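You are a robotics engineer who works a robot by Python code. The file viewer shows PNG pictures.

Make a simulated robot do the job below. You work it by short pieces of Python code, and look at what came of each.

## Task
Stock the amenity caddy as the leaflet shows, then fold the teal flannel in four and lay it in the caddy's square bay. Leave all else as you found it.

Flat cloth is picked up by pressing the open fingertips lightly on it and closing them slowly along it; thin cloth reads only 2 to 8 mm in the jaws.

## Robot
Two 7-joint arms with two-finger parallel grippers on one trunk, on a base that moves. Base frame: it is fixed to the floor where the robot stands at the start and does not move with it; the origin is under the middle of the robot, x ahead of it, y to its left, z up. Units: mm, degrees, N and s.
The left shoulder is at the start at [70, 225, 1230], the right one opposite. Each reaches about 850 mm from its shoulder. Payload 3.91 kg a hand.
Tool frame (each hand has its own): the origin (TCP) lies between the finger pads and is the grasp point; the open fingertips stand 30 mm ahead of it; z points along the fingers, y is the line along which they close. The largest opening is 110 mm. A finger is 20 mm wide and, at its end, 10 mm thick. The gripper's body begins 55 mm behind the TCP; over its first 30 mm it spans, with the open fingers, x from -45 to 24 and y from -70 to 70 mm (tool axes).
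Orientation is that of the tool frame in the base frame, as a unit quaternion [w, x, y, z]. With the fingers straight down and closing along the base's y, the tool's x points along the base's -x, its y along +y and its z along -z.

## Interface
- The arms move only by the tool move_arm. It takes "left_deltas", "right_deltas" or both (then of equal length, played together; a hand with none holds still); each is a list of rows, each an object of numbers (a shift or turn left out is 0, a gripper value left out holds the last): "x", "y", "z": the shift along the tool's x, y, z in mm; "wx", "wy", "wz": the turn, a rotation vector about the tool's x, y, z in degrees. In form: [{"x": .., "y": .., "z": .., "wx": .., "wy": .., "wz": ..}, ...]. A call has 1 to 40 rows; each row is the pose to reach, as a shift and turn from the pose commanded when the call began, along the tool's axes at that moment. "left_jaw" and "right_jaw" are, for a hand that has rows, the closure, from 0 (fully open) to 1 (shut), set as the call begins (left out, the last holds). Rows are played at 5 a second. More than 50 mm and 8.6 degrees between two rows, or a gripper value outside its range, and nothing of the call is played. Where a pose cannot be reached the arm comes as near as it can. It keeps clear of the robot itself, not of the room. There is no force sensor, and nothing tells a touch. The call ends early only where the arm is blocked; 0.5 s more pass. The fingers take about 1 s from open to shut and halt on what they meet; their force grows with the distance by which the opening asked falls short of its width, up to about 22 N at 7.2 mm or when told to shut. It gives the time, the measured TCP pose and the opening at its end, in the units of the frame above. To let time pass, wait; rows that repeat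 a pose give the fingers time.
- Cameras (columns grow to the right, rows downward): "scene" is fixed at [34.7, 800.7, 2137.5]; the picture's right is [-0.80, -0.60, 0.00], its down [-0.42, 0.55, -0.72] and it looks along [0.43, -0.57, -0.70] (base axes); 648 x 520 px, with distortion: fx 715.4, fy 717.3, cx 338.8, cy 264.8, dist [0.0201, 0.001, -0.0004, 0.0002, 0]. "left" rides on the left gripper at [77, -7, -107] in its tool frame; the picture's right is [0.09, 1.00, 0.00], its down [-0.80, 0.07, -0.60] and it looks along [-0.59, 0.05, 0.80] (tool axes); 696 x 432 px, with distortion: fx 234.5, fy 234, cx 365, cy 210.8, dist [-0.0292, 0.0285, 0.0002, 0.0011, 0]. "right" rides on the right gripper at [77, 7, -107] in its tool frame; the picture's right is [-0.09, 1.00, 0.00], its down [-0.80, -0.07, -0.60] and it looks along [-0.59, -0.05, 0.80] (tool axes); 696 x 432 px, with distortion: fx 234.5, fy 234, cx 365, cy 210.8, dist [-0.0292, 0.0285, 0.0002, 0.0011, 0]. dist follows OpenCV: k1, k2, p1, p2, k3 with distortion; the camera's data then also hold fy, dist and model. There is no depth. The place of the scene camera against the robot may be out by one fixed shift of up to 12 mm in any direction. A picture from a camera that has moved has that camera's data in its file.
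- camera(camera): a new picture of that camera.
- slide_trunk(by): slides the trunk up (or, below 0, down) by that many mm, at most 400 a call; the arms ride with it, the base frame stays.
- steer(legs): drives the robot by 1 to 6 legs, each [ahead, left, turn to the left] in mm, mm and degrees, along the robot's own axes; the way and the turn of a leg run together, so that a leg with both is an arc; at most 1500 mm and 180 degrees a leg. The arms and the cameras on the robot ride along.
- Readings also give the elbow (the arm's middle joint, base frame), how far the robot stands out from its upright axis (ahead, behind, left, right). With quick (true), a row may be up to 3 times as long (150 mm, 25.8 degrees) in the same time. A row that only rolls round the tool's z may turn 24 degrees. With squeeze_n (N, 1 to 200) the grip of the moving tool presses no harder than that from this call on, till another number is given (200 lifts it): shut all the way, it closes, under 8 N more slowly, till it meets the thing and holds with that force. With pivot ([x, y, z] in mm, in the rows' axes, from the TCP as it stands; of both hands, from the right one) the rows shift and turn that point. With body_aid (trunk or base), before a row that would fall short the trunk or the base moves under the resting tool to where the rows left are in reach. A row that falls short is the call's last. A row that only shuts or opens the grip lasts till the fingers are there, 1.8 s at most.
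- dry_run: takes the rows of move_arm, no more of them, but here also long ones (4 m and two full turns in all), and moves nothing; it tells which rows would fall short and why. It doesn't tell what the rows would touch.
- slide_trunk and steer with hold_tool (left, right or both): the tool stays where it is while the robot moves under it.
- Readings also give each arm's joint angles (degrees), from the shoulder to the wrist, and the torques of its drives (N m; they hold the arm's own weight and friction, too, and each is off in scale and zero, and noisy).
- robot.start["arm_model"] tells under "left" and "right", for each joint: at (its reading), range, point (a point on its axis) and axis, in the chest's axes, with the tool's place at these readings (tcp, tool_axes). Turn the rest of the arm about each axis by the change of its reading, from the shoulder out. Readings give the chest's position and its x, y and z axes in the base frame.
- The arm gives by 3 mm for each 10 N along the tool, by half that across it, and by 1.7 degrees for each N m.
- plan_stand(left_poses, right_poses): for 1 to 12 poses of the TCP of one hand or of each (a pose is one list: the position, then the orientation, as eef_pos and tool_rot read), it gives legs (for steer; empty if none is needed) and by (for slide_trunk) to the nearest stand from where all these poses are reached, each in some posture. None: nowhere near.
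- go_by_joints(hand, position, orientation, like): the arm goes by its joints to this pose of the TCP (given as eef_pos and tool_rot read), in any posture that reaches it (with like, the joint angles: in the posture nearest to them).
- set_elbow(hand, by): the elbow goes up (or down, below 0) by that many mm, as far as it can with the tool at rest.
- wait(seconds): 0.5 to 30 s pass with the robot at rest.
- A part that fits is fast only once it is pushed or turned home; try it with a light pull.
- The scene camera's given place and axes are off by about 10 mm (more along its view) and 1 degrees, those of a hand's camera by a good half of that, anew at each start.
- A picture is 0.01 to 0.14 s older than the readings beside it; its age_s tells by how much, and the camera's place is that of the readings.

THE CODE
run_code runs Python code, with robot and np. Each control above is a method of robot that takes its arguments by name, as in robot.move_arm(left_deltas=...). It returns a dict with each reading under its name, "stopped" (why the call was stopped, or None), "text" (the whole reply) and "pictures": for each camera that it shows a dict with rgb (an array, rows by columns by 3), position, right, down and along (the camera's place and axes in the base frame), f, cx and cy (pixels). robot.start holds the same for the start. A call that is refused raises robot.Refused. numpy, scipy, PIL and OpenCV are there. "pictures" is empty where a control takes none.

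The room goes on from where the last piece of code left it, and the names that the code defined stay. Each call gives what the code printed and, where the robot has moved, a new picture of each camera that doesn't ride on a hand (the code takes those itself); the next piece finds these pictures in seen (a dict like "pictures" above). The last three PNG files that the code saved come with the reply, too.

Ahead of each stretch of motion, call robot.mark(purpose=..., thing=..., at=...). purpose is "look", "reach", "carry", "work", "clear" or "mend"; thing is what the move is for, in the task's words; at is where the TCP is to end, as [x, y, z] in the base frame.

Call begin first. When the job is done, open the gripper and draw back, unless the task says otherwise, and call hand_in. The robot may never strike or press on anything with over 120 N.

Request:
begin()

```text
The code runs in /workdir/runs/start0.
time: 0.0
left_eef_pos: [516.7, 138.4, 1140.4]
left_tool_rot: [-0.001, 0.0, 1.0, 0.001]
left_opening: 109.6
left_joint angles: [130.4, 24.6, -116.9, 88.2, -83.7, 36.1, 146.9]
left_joint torques: [15.13, 0.33, 6.68, -4.43, 0.03, 0.0, 0.06]
left_elbow: [290.7, 332.9, 1403.5]
right_eef_pos: [502.1, -353.2, 1144.9]
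right_tool_rot: [-0.002, 0.0, 1.0, 0.001]
right_opening: 110.3
right_joint angles: [-25.5, 146.2, 20.1, 92.8, -66.4, 47.4, 126.8]
right_joint torques: [15.01, 5.39, 4.45, -6.03, -0.05, 0.02, 0.05]
right_elbow: [192.8, -384.2, 1451.9]
trunk travel left (down, up): [-725.0, 215.0]
robot x, y, heading: [-2.8, -1.8, -0.1]
stands out: [567.0, 265.0, 411.0, 464.0]
chest position: [3.9, -0.9, 1229.2]
chest axes: [[1.0, 0.0, -0.0043], [0.0, 1.0, 0.0008], [0.0043, -0.0008, 1.0]]
at 0 s; pictures: scene
```

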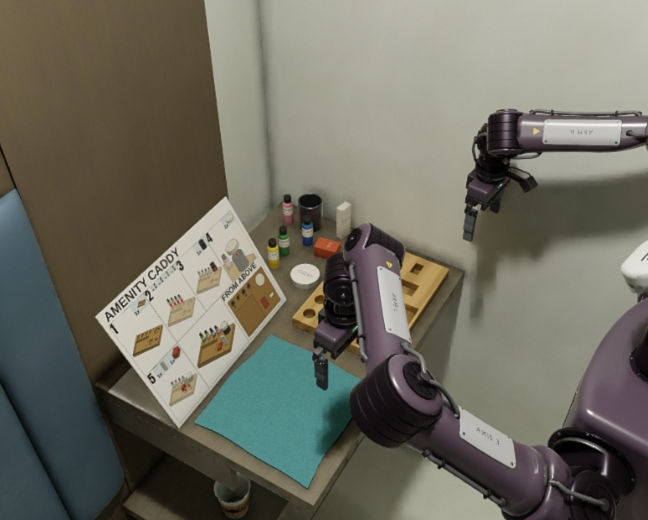

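```python
from PIL import Image
import cv2, json
print(robot.start.keys())
print(robot.start['arm_model'])
def shot(c, name=None, scale=2):
    r=robot.camera(camera=c)
    p=r['pictures'][c]
    im=Image.fromarray(p['rgb'])
    im=im.resize((im.width*scale,im.height*scale),Image.LANCZOS)
    im.save(name or c+'.png')
    return p
S0=shot('scene');L0=shot('left');R0=shot('right')
for p in (S0,L0,R0):
    print({k:v for k,v in p.items() if k!='rgb'})
```

```text
dict_keys(['stopped', 'text', 'time', 'left_eef_pos', 'left_tool_rot', 'left_opening', 'left_joint angles', 'left_joint torques', 'left_elbow', 'right_eef_pos', 'right_tool_rot', 'right_opening', 'right_joint angles', 'right_joint torques', 'right_elbow', 'trunk travel left (down, up)', 'robot x, y, heading', 'stands out', 'chest position', 'chest axes', 'pictures', 'arm_model'])
{'left': {'at': [130.36, 24.61, -116.91, 88.24, -83.74, 36.11, 146.89], 'range': [[-66.0, 170.0], [-23.0, 147.0], [-147.0, 147.0], [2.0, 144.0], [-84.0, 84.0], [-115.0, 115.0], [-172.0, 172.0]], 'point': [[64.8, 155.9, 0.4], [64.8, 225.9, 0.3], [126.9, 263.4, 53.5], [283.4, 334.8, 175.7], [467.1, 116.3, 163.9], [504.6, 140.4, 103.6], [505.0, 140.4, 48.6]], 'axis': [[0.0, -1.0, 0.0008], [-0.6508, 0.0006, 0.7593], [-0.6903, -0.4169, -0.5914], [0.4372, 0.4109, -0.8], [-0.6722, -0.4416, -0.5942], [-0.5462, 0.8376, -0.0046], [-0.0076, 0.0006, 1.0]], 'slides': [False, False, False, False, False, False, False], 'tcp': [506.0, 140.3, -86.4], 'tool_axes': [[-1.0, 0.0, -0.0076], [0.0, 1.0, -0.0006], [0.0076, -0.0006, -1.0]]}, 'right': {'at': [-25.5, 146.16, 20.06, 92.8, -66.36, 47.43, 126.76], 'range': [[-66.0, 170.0], [-23.0, 147.0], [-147.0, 147.0], [2.0, 144.0], [-84.0, 84.0], [-115.0, 115.0], [-172.0, 172.0]], 'point': [[64.8, -154.1, 0.6], [64.8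, -224.1, 0.6], [96.7, -274.1, 68.3], [189.7, -385.3, 221.6], [457.8, -307.3, 160.9], [491.2, -351.6, 110.5], [491.6, -351.6, 55.5]], 'axis': [[0.0, -1.0, 0.0008], [-0.9044, 0.0003, 0.4266], [0.3544, -0.5563, 0.7517], [-0.0871, 0.7807, 0.6188], [0.3994, -0.5417, 0.7396], [0.8011, 0.5985, 0.0057], [0.0074, -0.0004, -1.0]], 'slides': [False, False, False, False, False, False, False], 'tcp': [492.6, -351.7, -79.5], 'tool_axes': [[-1.0, 0.0, -0.0074], [0.0, 1.0, -0.0004], [0.0074, -0.0004, -1.0]]}}
{'position': array([  34.7,  800.7, 2137.5]), 'right': array([-0.7982, -0.6023,  0.    ]), 'down': array([-0.4187,  0.5548, -0.7189]), 'along': array([ 0.433 , -0.5739, -0.6951]), 'f': 715.4, 'cx': 338.8, 'cy': 264.8, 'fy': 717.3, 'dist': array([ 0.0201,  0.001 , -0.0004,  0.0002,  0.    ]), 'model': 'radial', 'age_s': 0.089}
{'position': array([ 438.2,  132.2, 1246.1]), 'right': array([-8.800e-02,  9.961e-01,  4.000e-04]), 'down': array([0.8019, 0.0706, 0.5932]), 'along': array([ 0.5908,  0.0525, -0.8051]), 'f': 234.5, 'cx': 365.0, 'cy': 210.8, 'fy': 234.0, 'dist': array([-0.0292,  0.0285,  0.0002,  0.0011,  0.    ]), 'model': 'radial', 'age_s': 0.024}
{'position': array([ 425.9, -346.5, 1253. ]), 'right': array([0.0876, 0.9961, 0.0016]), 'down': array([ 0.8009, -0.0714,  0.5945]), 'along': array([ 0.5924, -0.0507, -0.8041]), 'f': 234.5, 'cx': 365.0, 'cy': 210.8, 'fy': 234.0, 'dist': array([-0.0292,  0.0285,  0.0002,  0.0011,  0.    ]), 'model': 'radial', 'age_s': 0.041}
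at 0 s; pictures: scene.png, left.png, right.png
```

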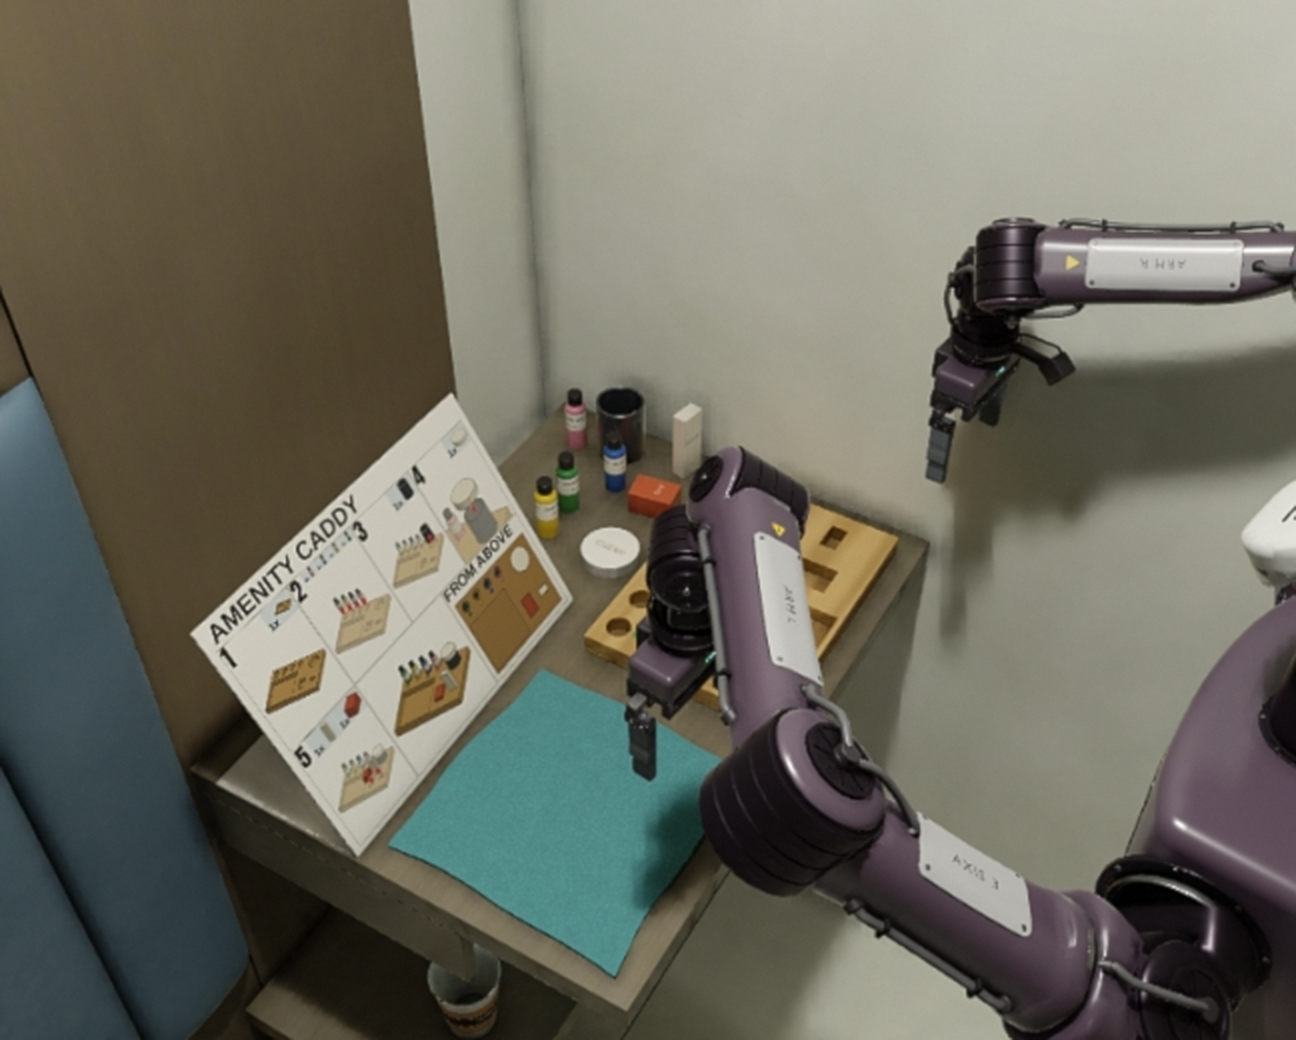

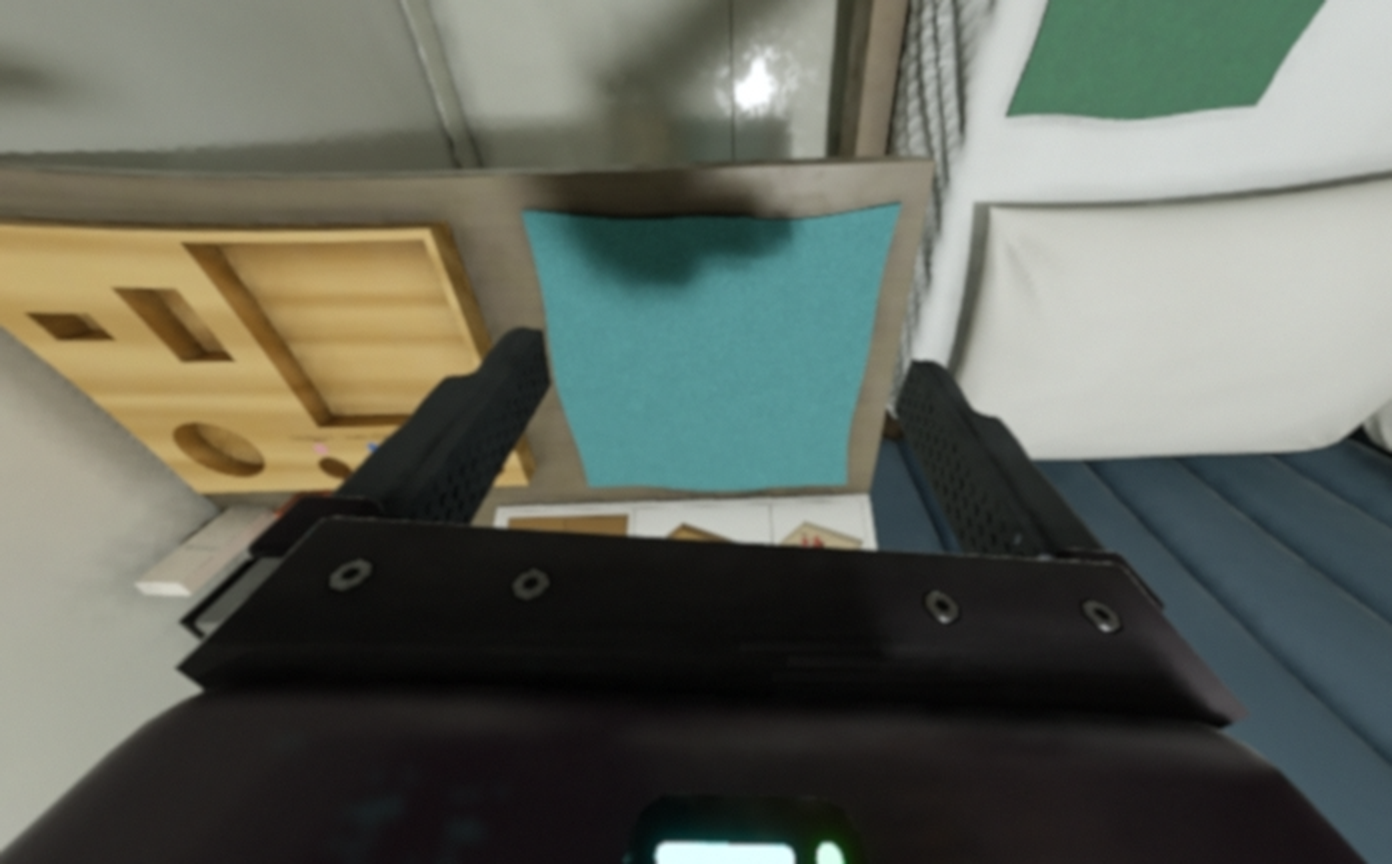

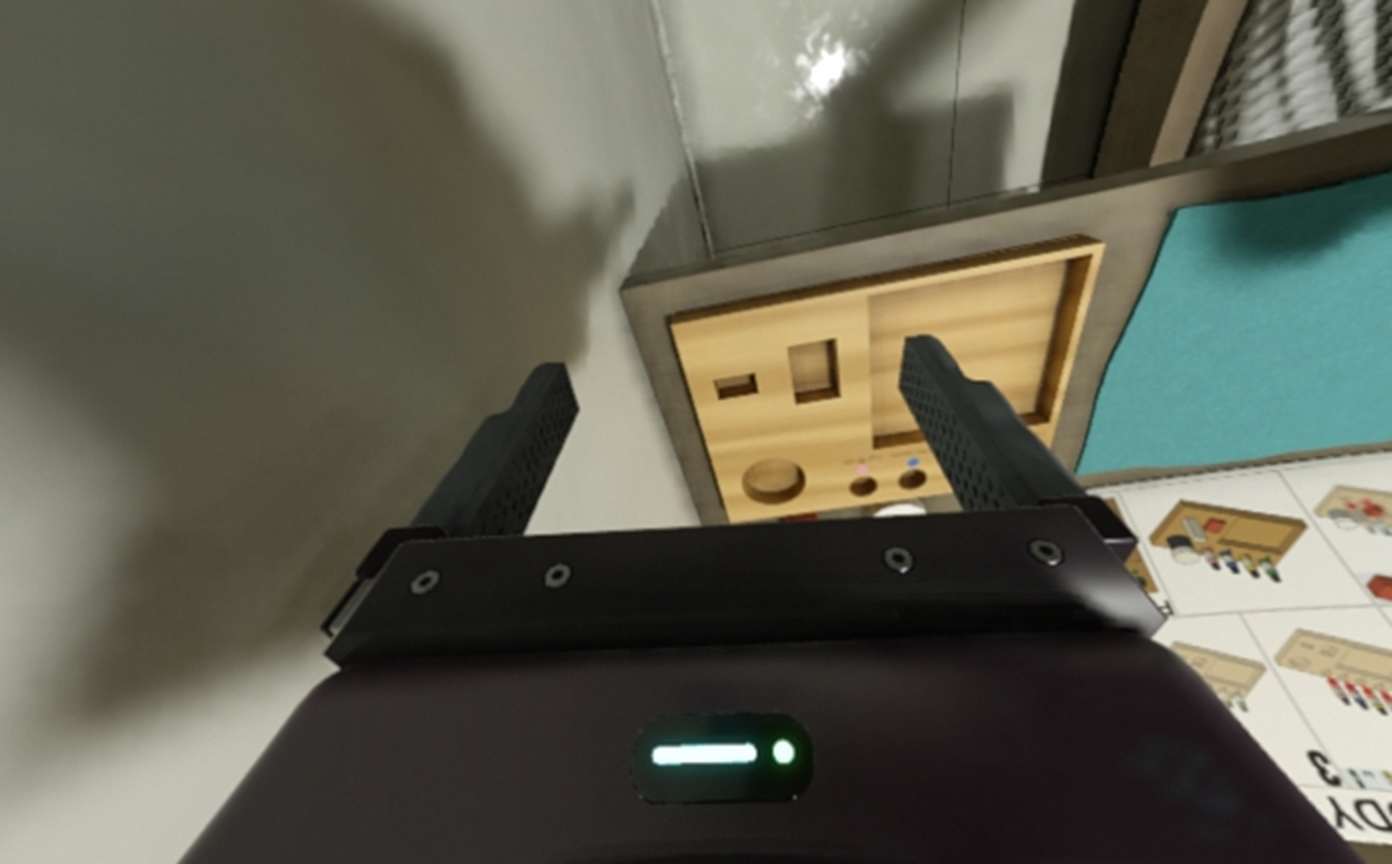

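```python
def crop(p,box,s,name):
    im=Image.fromarray(p['rgb'] if isinstance(p,dict) else p).crop(box)
    im=im.resize((int(im.width*s),int(im.height*s)),Image.BICUBIC); im.save(name)
def avg(c,n=8):
    ps=[robot.camera(camera=c)['pictures'][c] for i in range(n)]
    p=dict(ps[-1]); p['rgb']=np.clip(np.mean([q['rgb'].astype(float) for q in ps],0)+.5,0,255).astype(np.uint8); return p
S0a=avg('scene')
src=np.float32([[191,634],[452,393],[572,601],[358,854]])/2-0.25
W,H=1400,1000
M=cv2.getPerspectiveTransform(src,np.float32([[0,0],[W,0],[W,H],[0,H]]))
Image.fromarray(cv2.warpPerspective(S0a['rgb'],M,(W,H),flags=cv2.INTER_CUBIC)).save('leaf.png')
crop(S0a,(250,180,400,330),8,'items.png')
crop(R0,(300,100,696,432),4,'r.png')
```

```text
at 0 s; pictures: leaf.png, items.png, r.png
```

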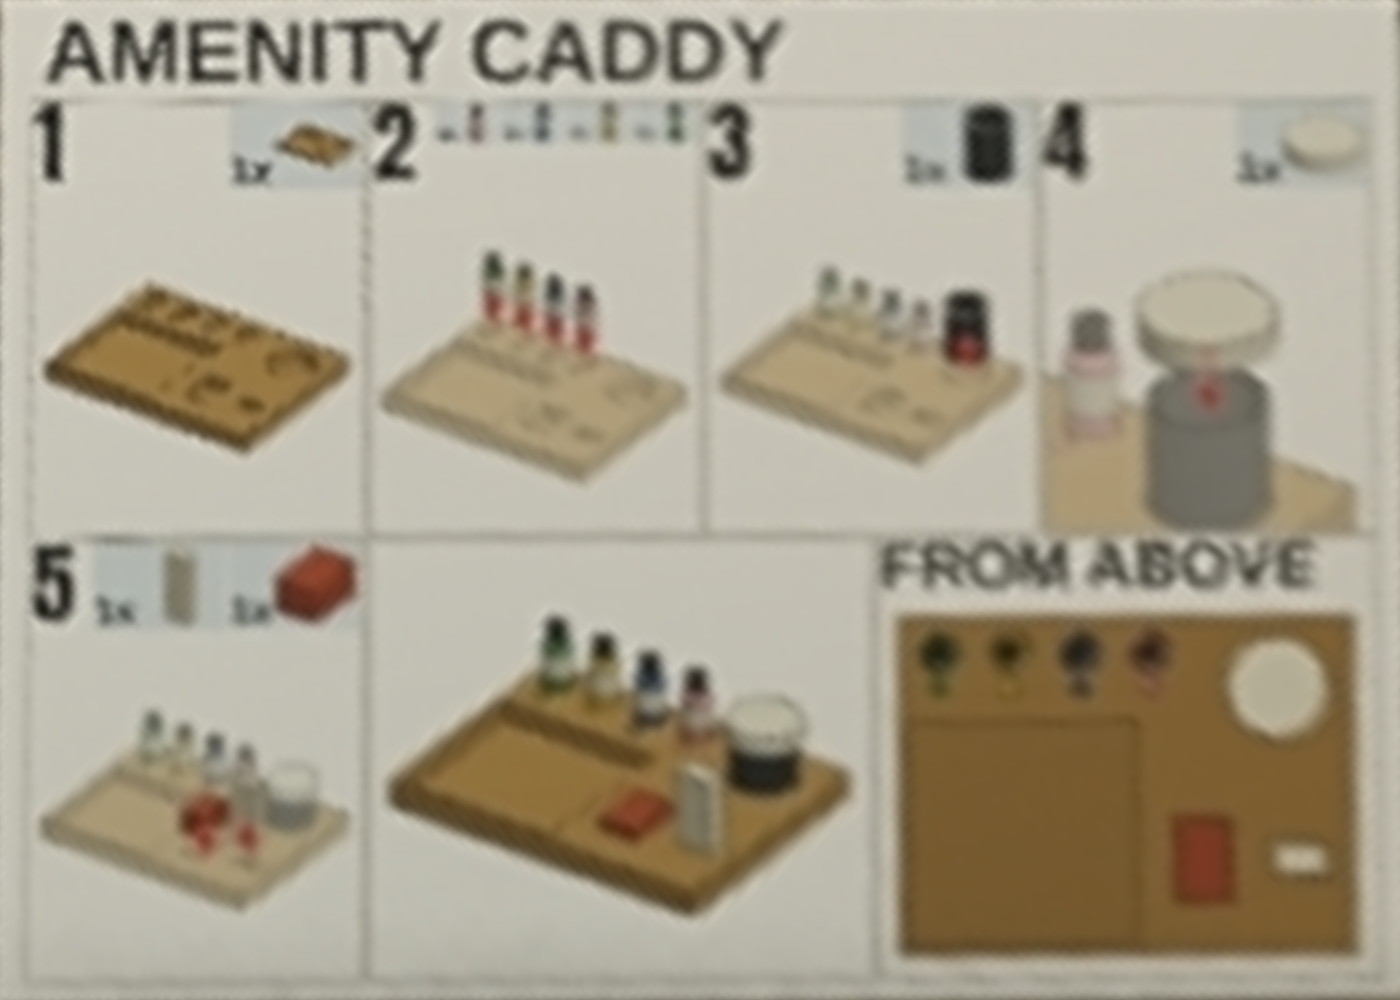

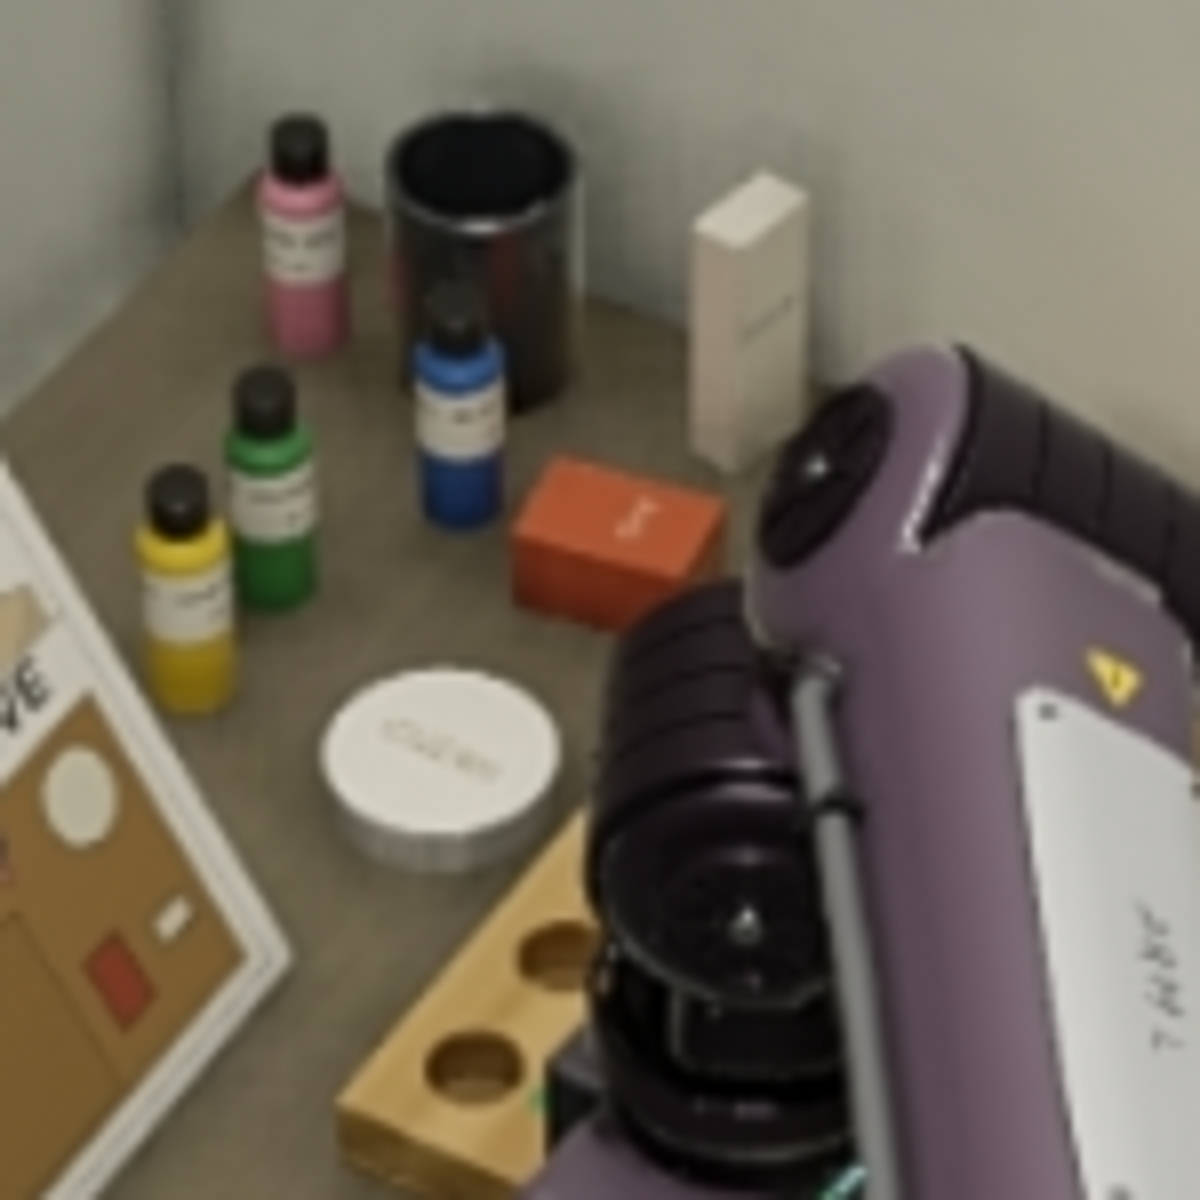

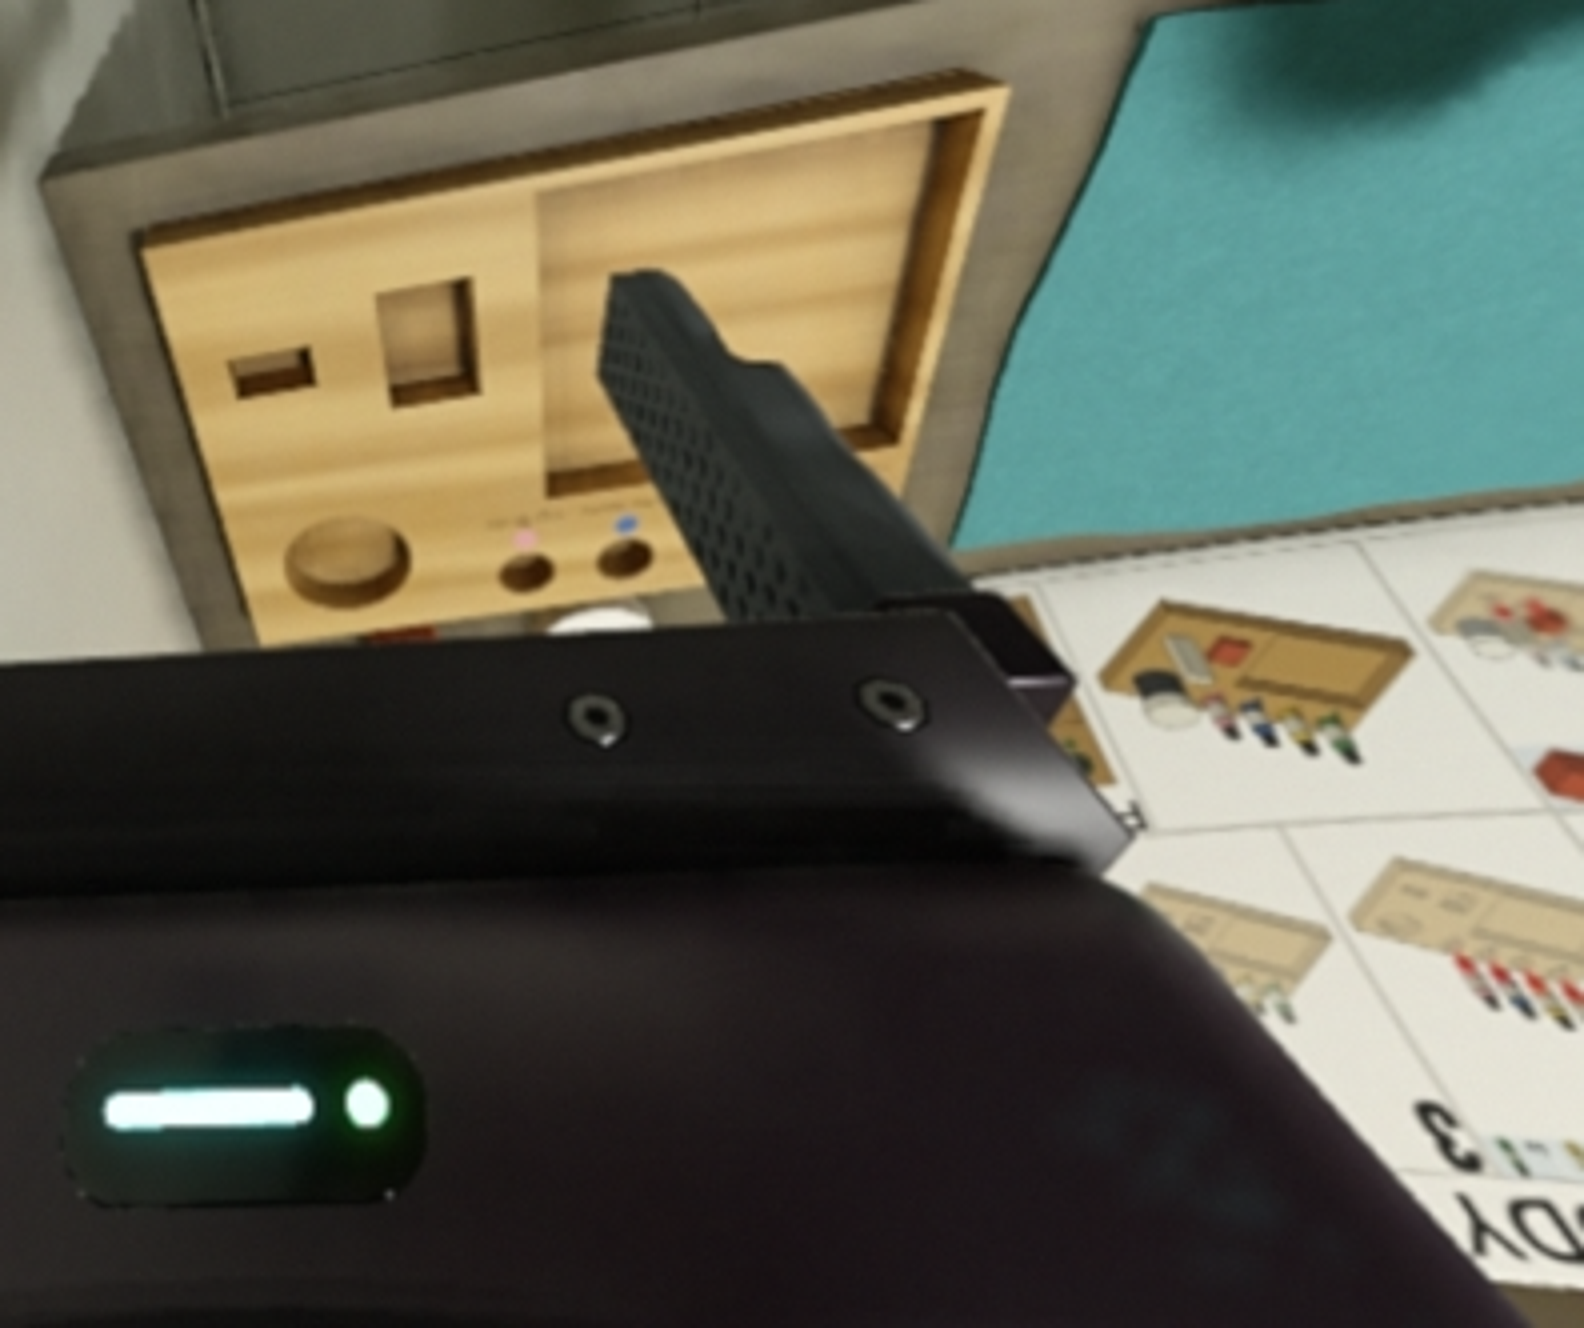

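```python
from scipy.spatial.transform import Rotation as Rot
from scipy.optimize import least_squares
def K(p): return np.array([[p['f'],0,p['cx']],[0,p.get('fy',p['f']),p['cy']],[0,0,1.]])
def RM(p):
    M=np.array([p['right'],p['down'],p['along']],float)
    u,s,vt=np.linalg.svd(M); return u@vt
def ray(p,uv):
    n=cv2.undistortPointsIter(np.array([[uv]],float),K(p),np.array(p['dist'],float),None,None,(3,100,1e-9))[0,0]
    d=RM(p).T@np.array([n[0],n[1],1]); return np.array(p['position'],float),d/np.linalg.norm(d)
def proj(p,X):
    X=np.atleast_2d(np.array(X,float)); c=(X-np.array(p['position']))@RM(p).T
    return cv2.projectPoints(c,np.zeros(3),np.zeros(3),K(p),np.array(p['dist'],float))[0][:,0,:]
def onz(p,uv,z):
    o,d=ray(p,uv); return o+d*(z-o[2])/d[2]
def tri(*obs):
    A=np.zeros((3,3));b=np.zeros(3);rs=[ray(p,uv) for p,uv in obs]
    for o,d in rs:
        P=np.eye(3)-np.outer(d,d);A+=P;b+=P@o
    X=np.linalg.solve(A,b)
    return X.round(1),[round(float(np.linalg.norm(np.cross(X-o,d))),1) for o,d in rs]
np.set_printoptions(suppress=True,precision=2,linewidth=160)
L0=avg('left',4);R0=avg('right',4)
def grid(p,box,s,name,step=10,pts=None):
    from PIL import ImageDraw
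    im=Image.fromarray(p['rgb']).crop(box); im=im.resize((im.width*s,im.height*s),Image.BICUBIC)
    d=ImageDraw.Draw(im)
    if step:
      for x in range((box[0]//step+1)*step,box[2],step):
        X=(x-box[0]+.5)*s; d.line([X,0,X,8],fill='red'); d.text((X-8,9),str(x),fill='yellow')
      for y in range((box[1]//step+1)*step,box[3],step):
        Y=(y-box[1]+.5)*s; d.line([0,Y,8,Y],fill='red'); d.text((9,Y-5),str(y),fill='yellow')
    if pts is not None:
        for u,v in pts:
            X=(u-box[0]+.5)*s;Y=(v-box[1]+.5)*s; d.ellipse([X-1.5,Y-1.5,X+1.5,Y+1.5],fill='magenta')
    im.save(name)
h=lambda u,v:(u/2-.25,v/2-.25)
print('flannel near-left',tri((S0,h(616,975)),(L0,h(901,203))))
print('flannel far-left',tri((S0,h(390,846)),(L0,h(846,485))))
print('flannel far-right',tri((S0,h(542,669)),(L0,h(587,486)),(R0,h(1077,474))))
print('flannel near-right',tri((L0,h(523,210)),(R0,h(1177,208))))
print('table near-left',tri((S0,h(628,1010)),(L0,h(933,160))))
print('table near-right',tri((S0,h(929,543)),(R0,h(621,290))))
print('caddy near-right top',tri((S0,h(897,537)),(R0,h(671,324))))
print('caddy near-left top',tri((L0,h(432,227)),(R0,h(1104,243))))
print('caddy far-left top',tri((S0,h(585,637)),(L0,h(528,485))))
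grid(L0,(0,90,300,320),5,'l.png',20)
grid(R0,(300,100,600,290),5,'r.png',20)
grid(S0a,(270,180,480,370),7,'s.png',20)
```

```text
flannel near-left (array([506.5, 272.9, 850.1]), [2.3, 2.3])
flannel far-left (array([796.5, 299.3, 853.4]), [6.5, 6.5])
flannel far-right (array([822.5,  14. , 859.2]), [11.1, 11.5, 2.6])
flannel near-right (array([533.5, -16.7, 869.6]), [3.1, 3.1])
table near-left (array([476.5, 291. , 842.4]), [2.9, 2.9])
table near-right (array([ 577.7, -463.3,  822.8]), [0.6, 0.6])
caddy near-right top (array([ 601.7, -415.8,  856.6]), [0.4, 0.4])
caddy near-left top (array([546.3, -76.3, 891.2]), [3.7, 3.7])
caddy far-left top (array([810.7, -48.2, 869.5]), [11.6, 11.6])
at 0 s; pictures: l.png, r.png, s.png
```

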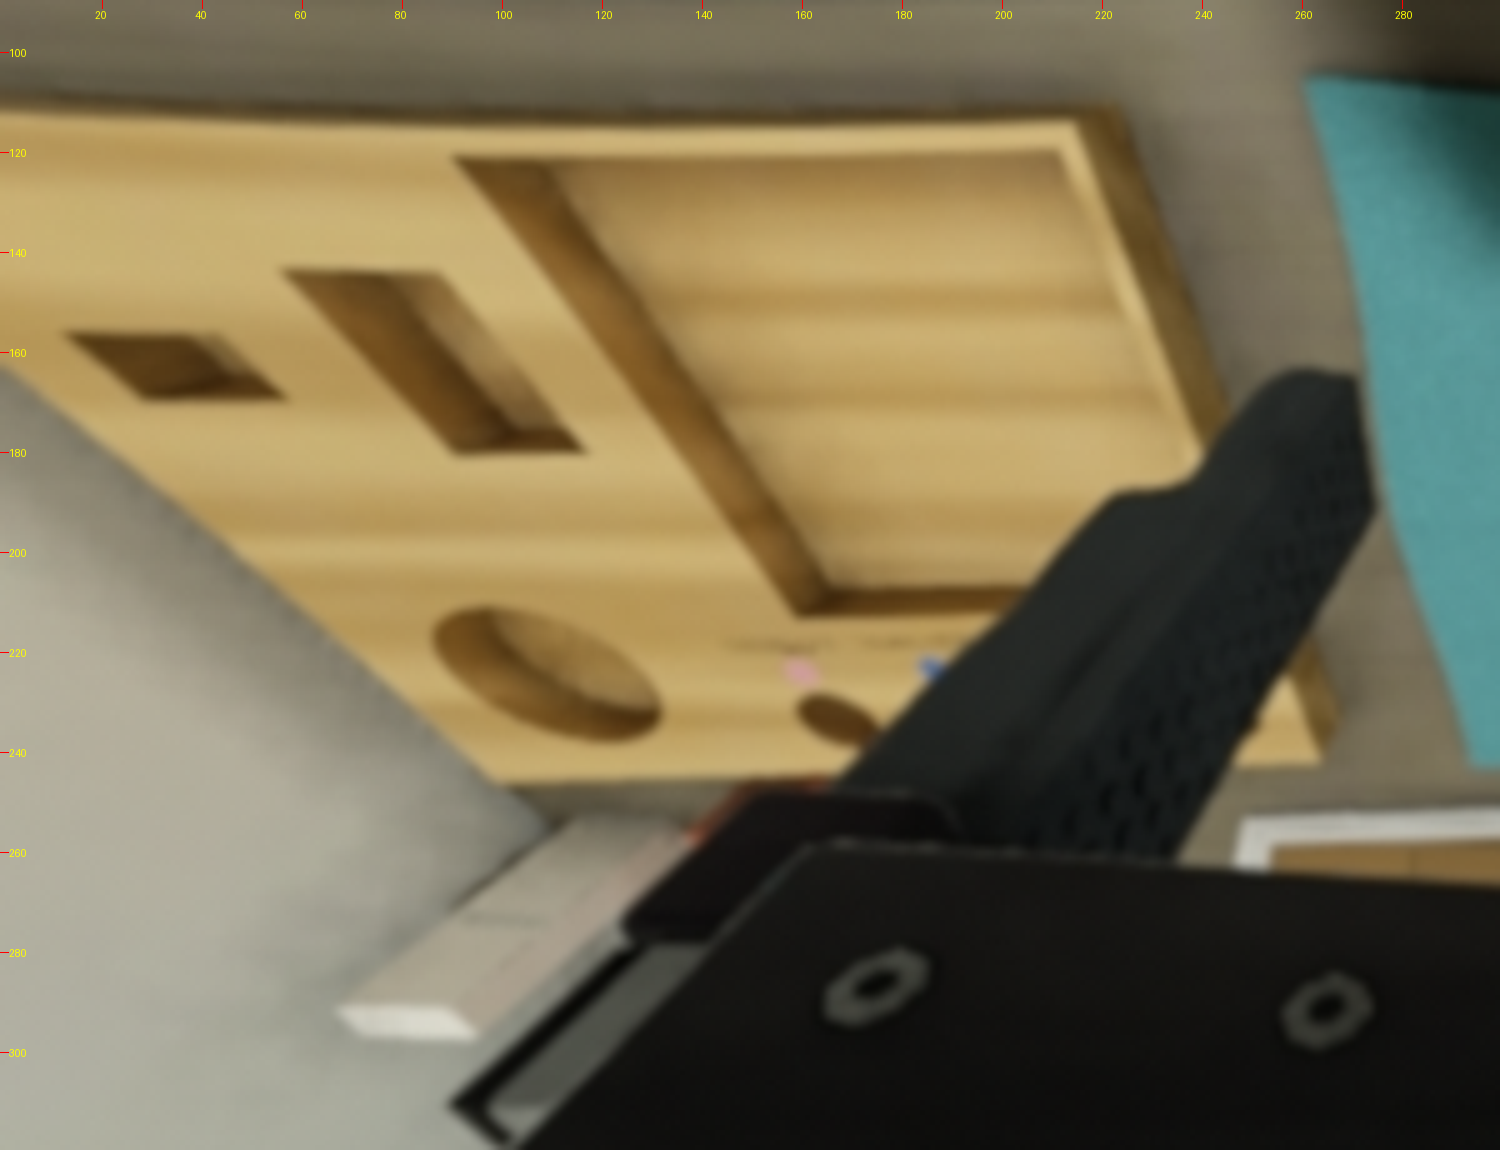

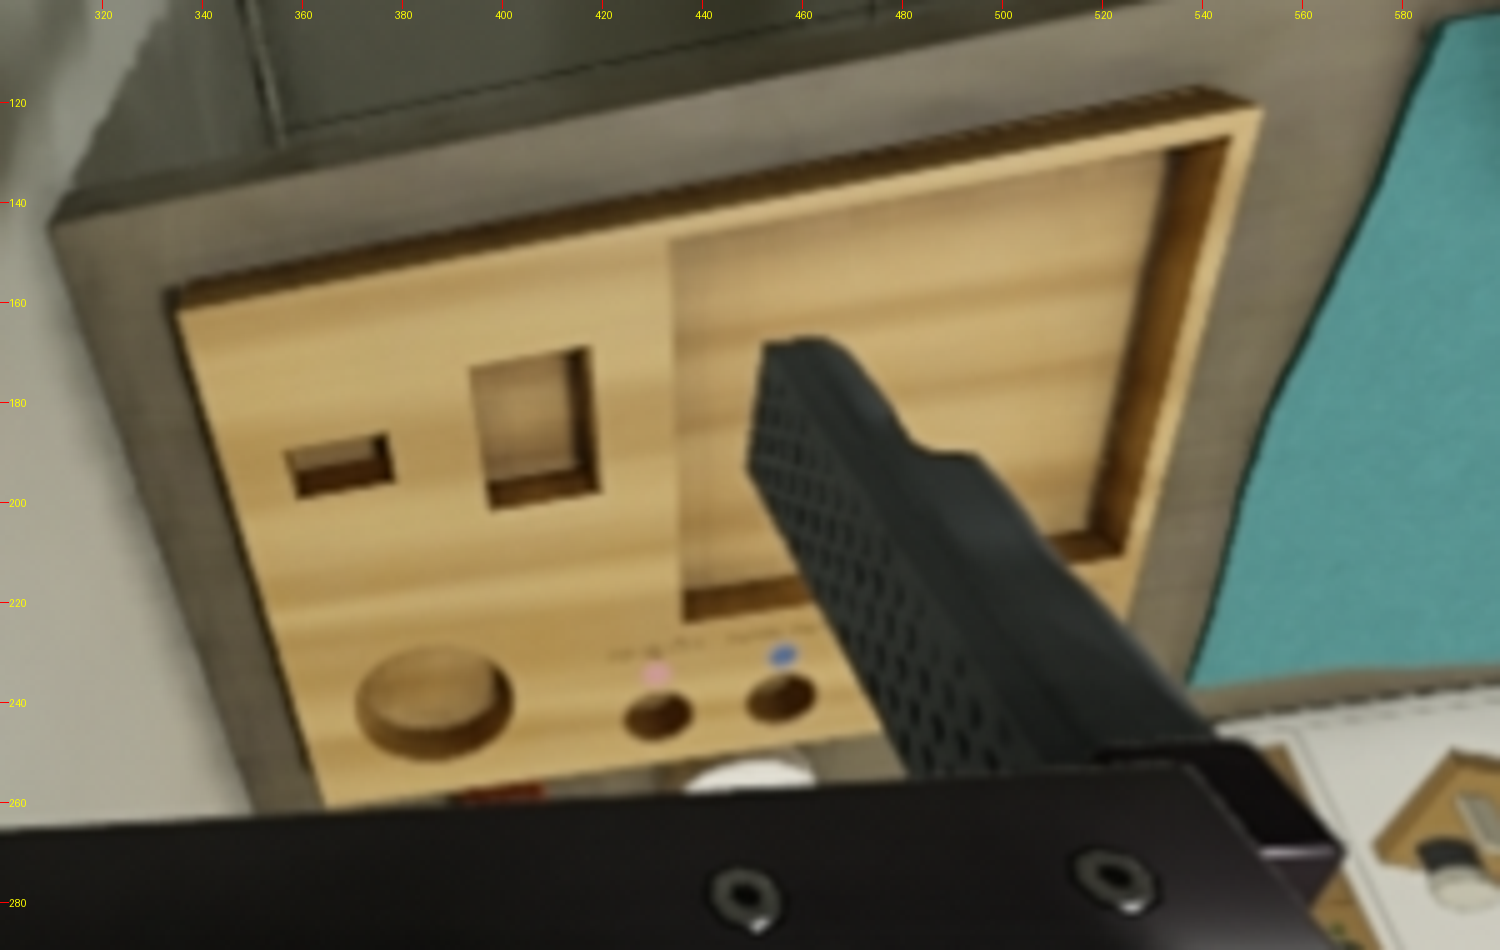

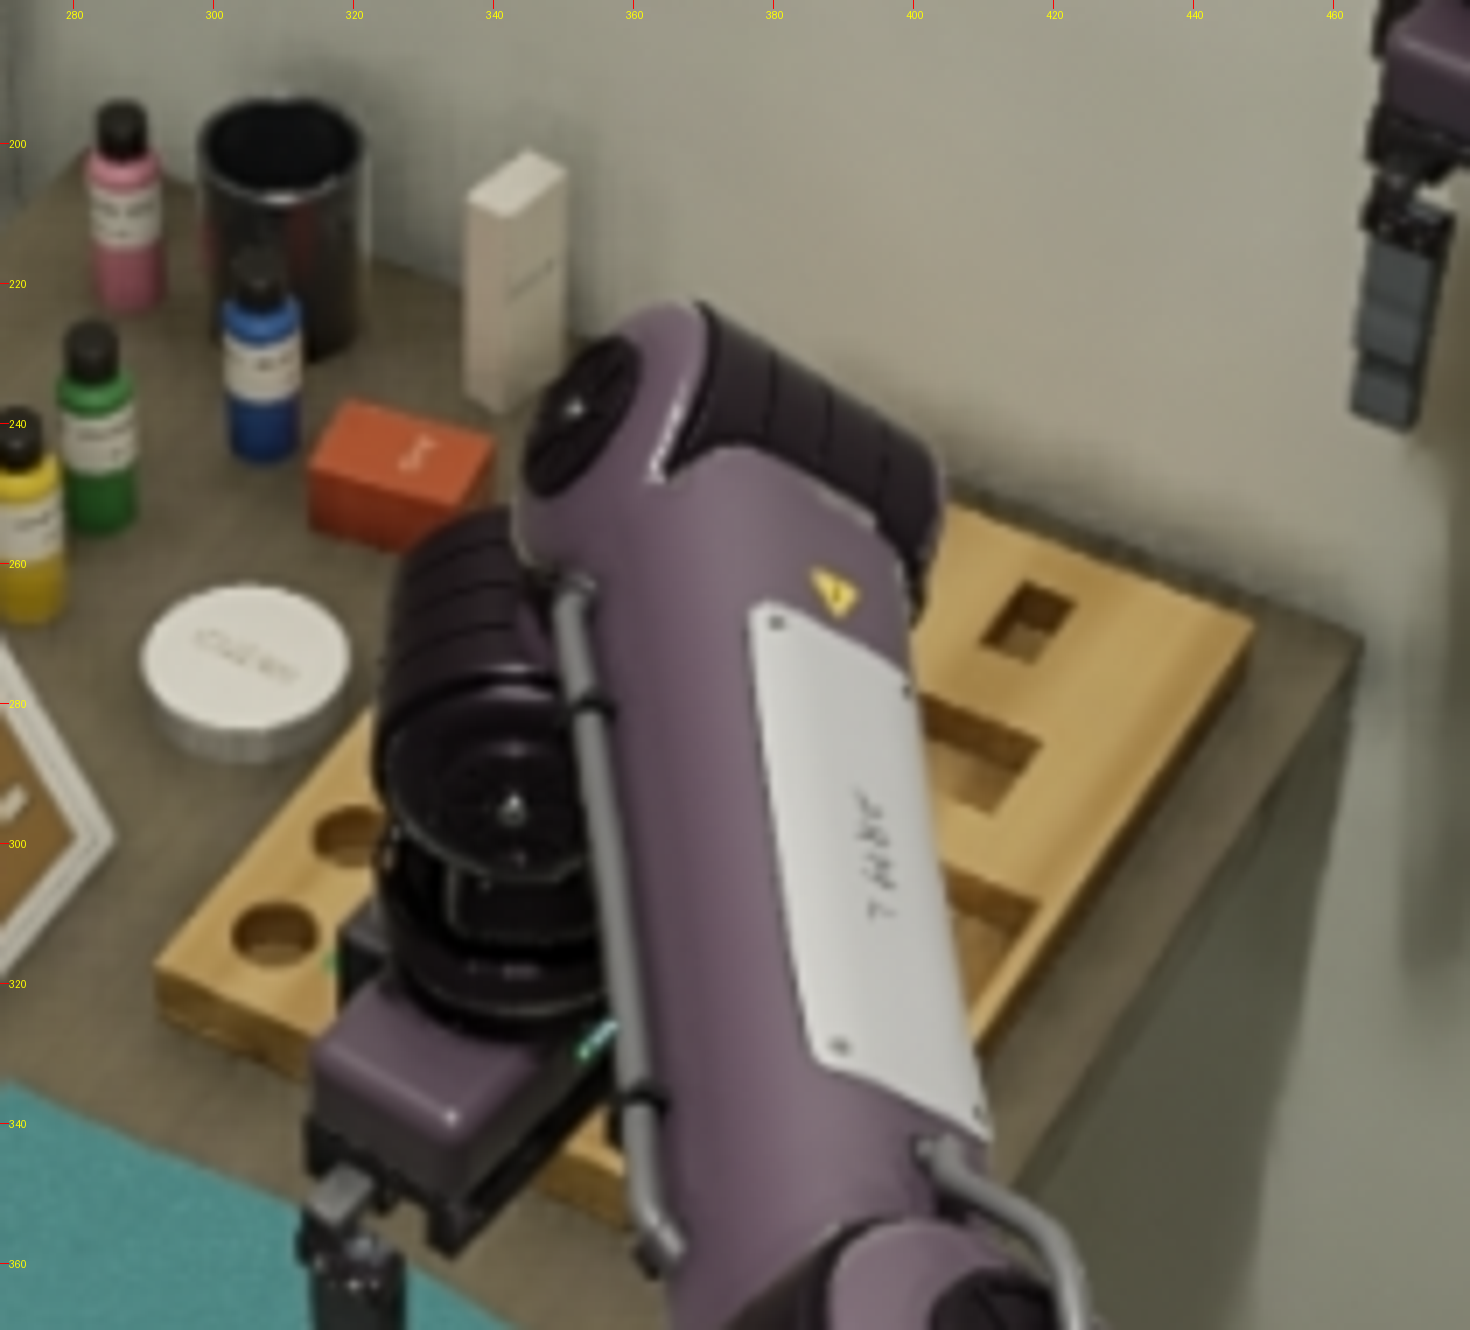

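```python
st=robot.start
def pose(r,hand):
    q=r[hand+'_tool_rot']; return np.array(r[hand+'_eef_pos'],float),Rot.from_quat([q[1],q[2],q[3],q[0]]).as_matrix()
def fingpts(r,hand):
    t,R=pose(r,hand); o=r[hand+'_opening']/2
    return np.array([t+R@np.array([sx*10,sy*(o+e),30]) for sy in (-1,1) for sx in (1,-1) for e in (0,10)])
a=np.vstack([proj(S0,fingpts(st,'left')),proj(S0,fingpts(st,'right'))])
grid(S0a,(295,330,355,400),14,'s1.png',10,a)
grid(S0a,(450,180,520,250),14,'s2.png',10,a)
grid(L0,(230,140,500,230),6,'l1.png',10,proj(L0,fingpts(st,'left')))
grid(R0,(230,140,500,230),6,'r1.png',10,proj(R0,fingpts(st,'right')))
def cat(names,out,vert=True):
    ims=[Image.open(n) for n in names]
    if vert:
        im=Image.new('RGB',(max(i.width for i in ims),sum(i.height for i in ims)));y=0
        for i in ims: im.paste(i,(0,y));y+=i.height
    else:
        im=Image.new('RGB',(sum(i.width for i in ims),max(i.height for i in ims)));x=0
        for i in ims: im.paste(i,(x,0));x+=i.width
    im.save(out)
cat(['s1.png','s2.png'],'a.png',False);cat(['l1.png','r1.png'],'b.png')
import os
for n in ['s1','s2','l1','r1']: os.remove(n+'.png')
```

```text
at 0 s; pictures: a.png, b.png
```

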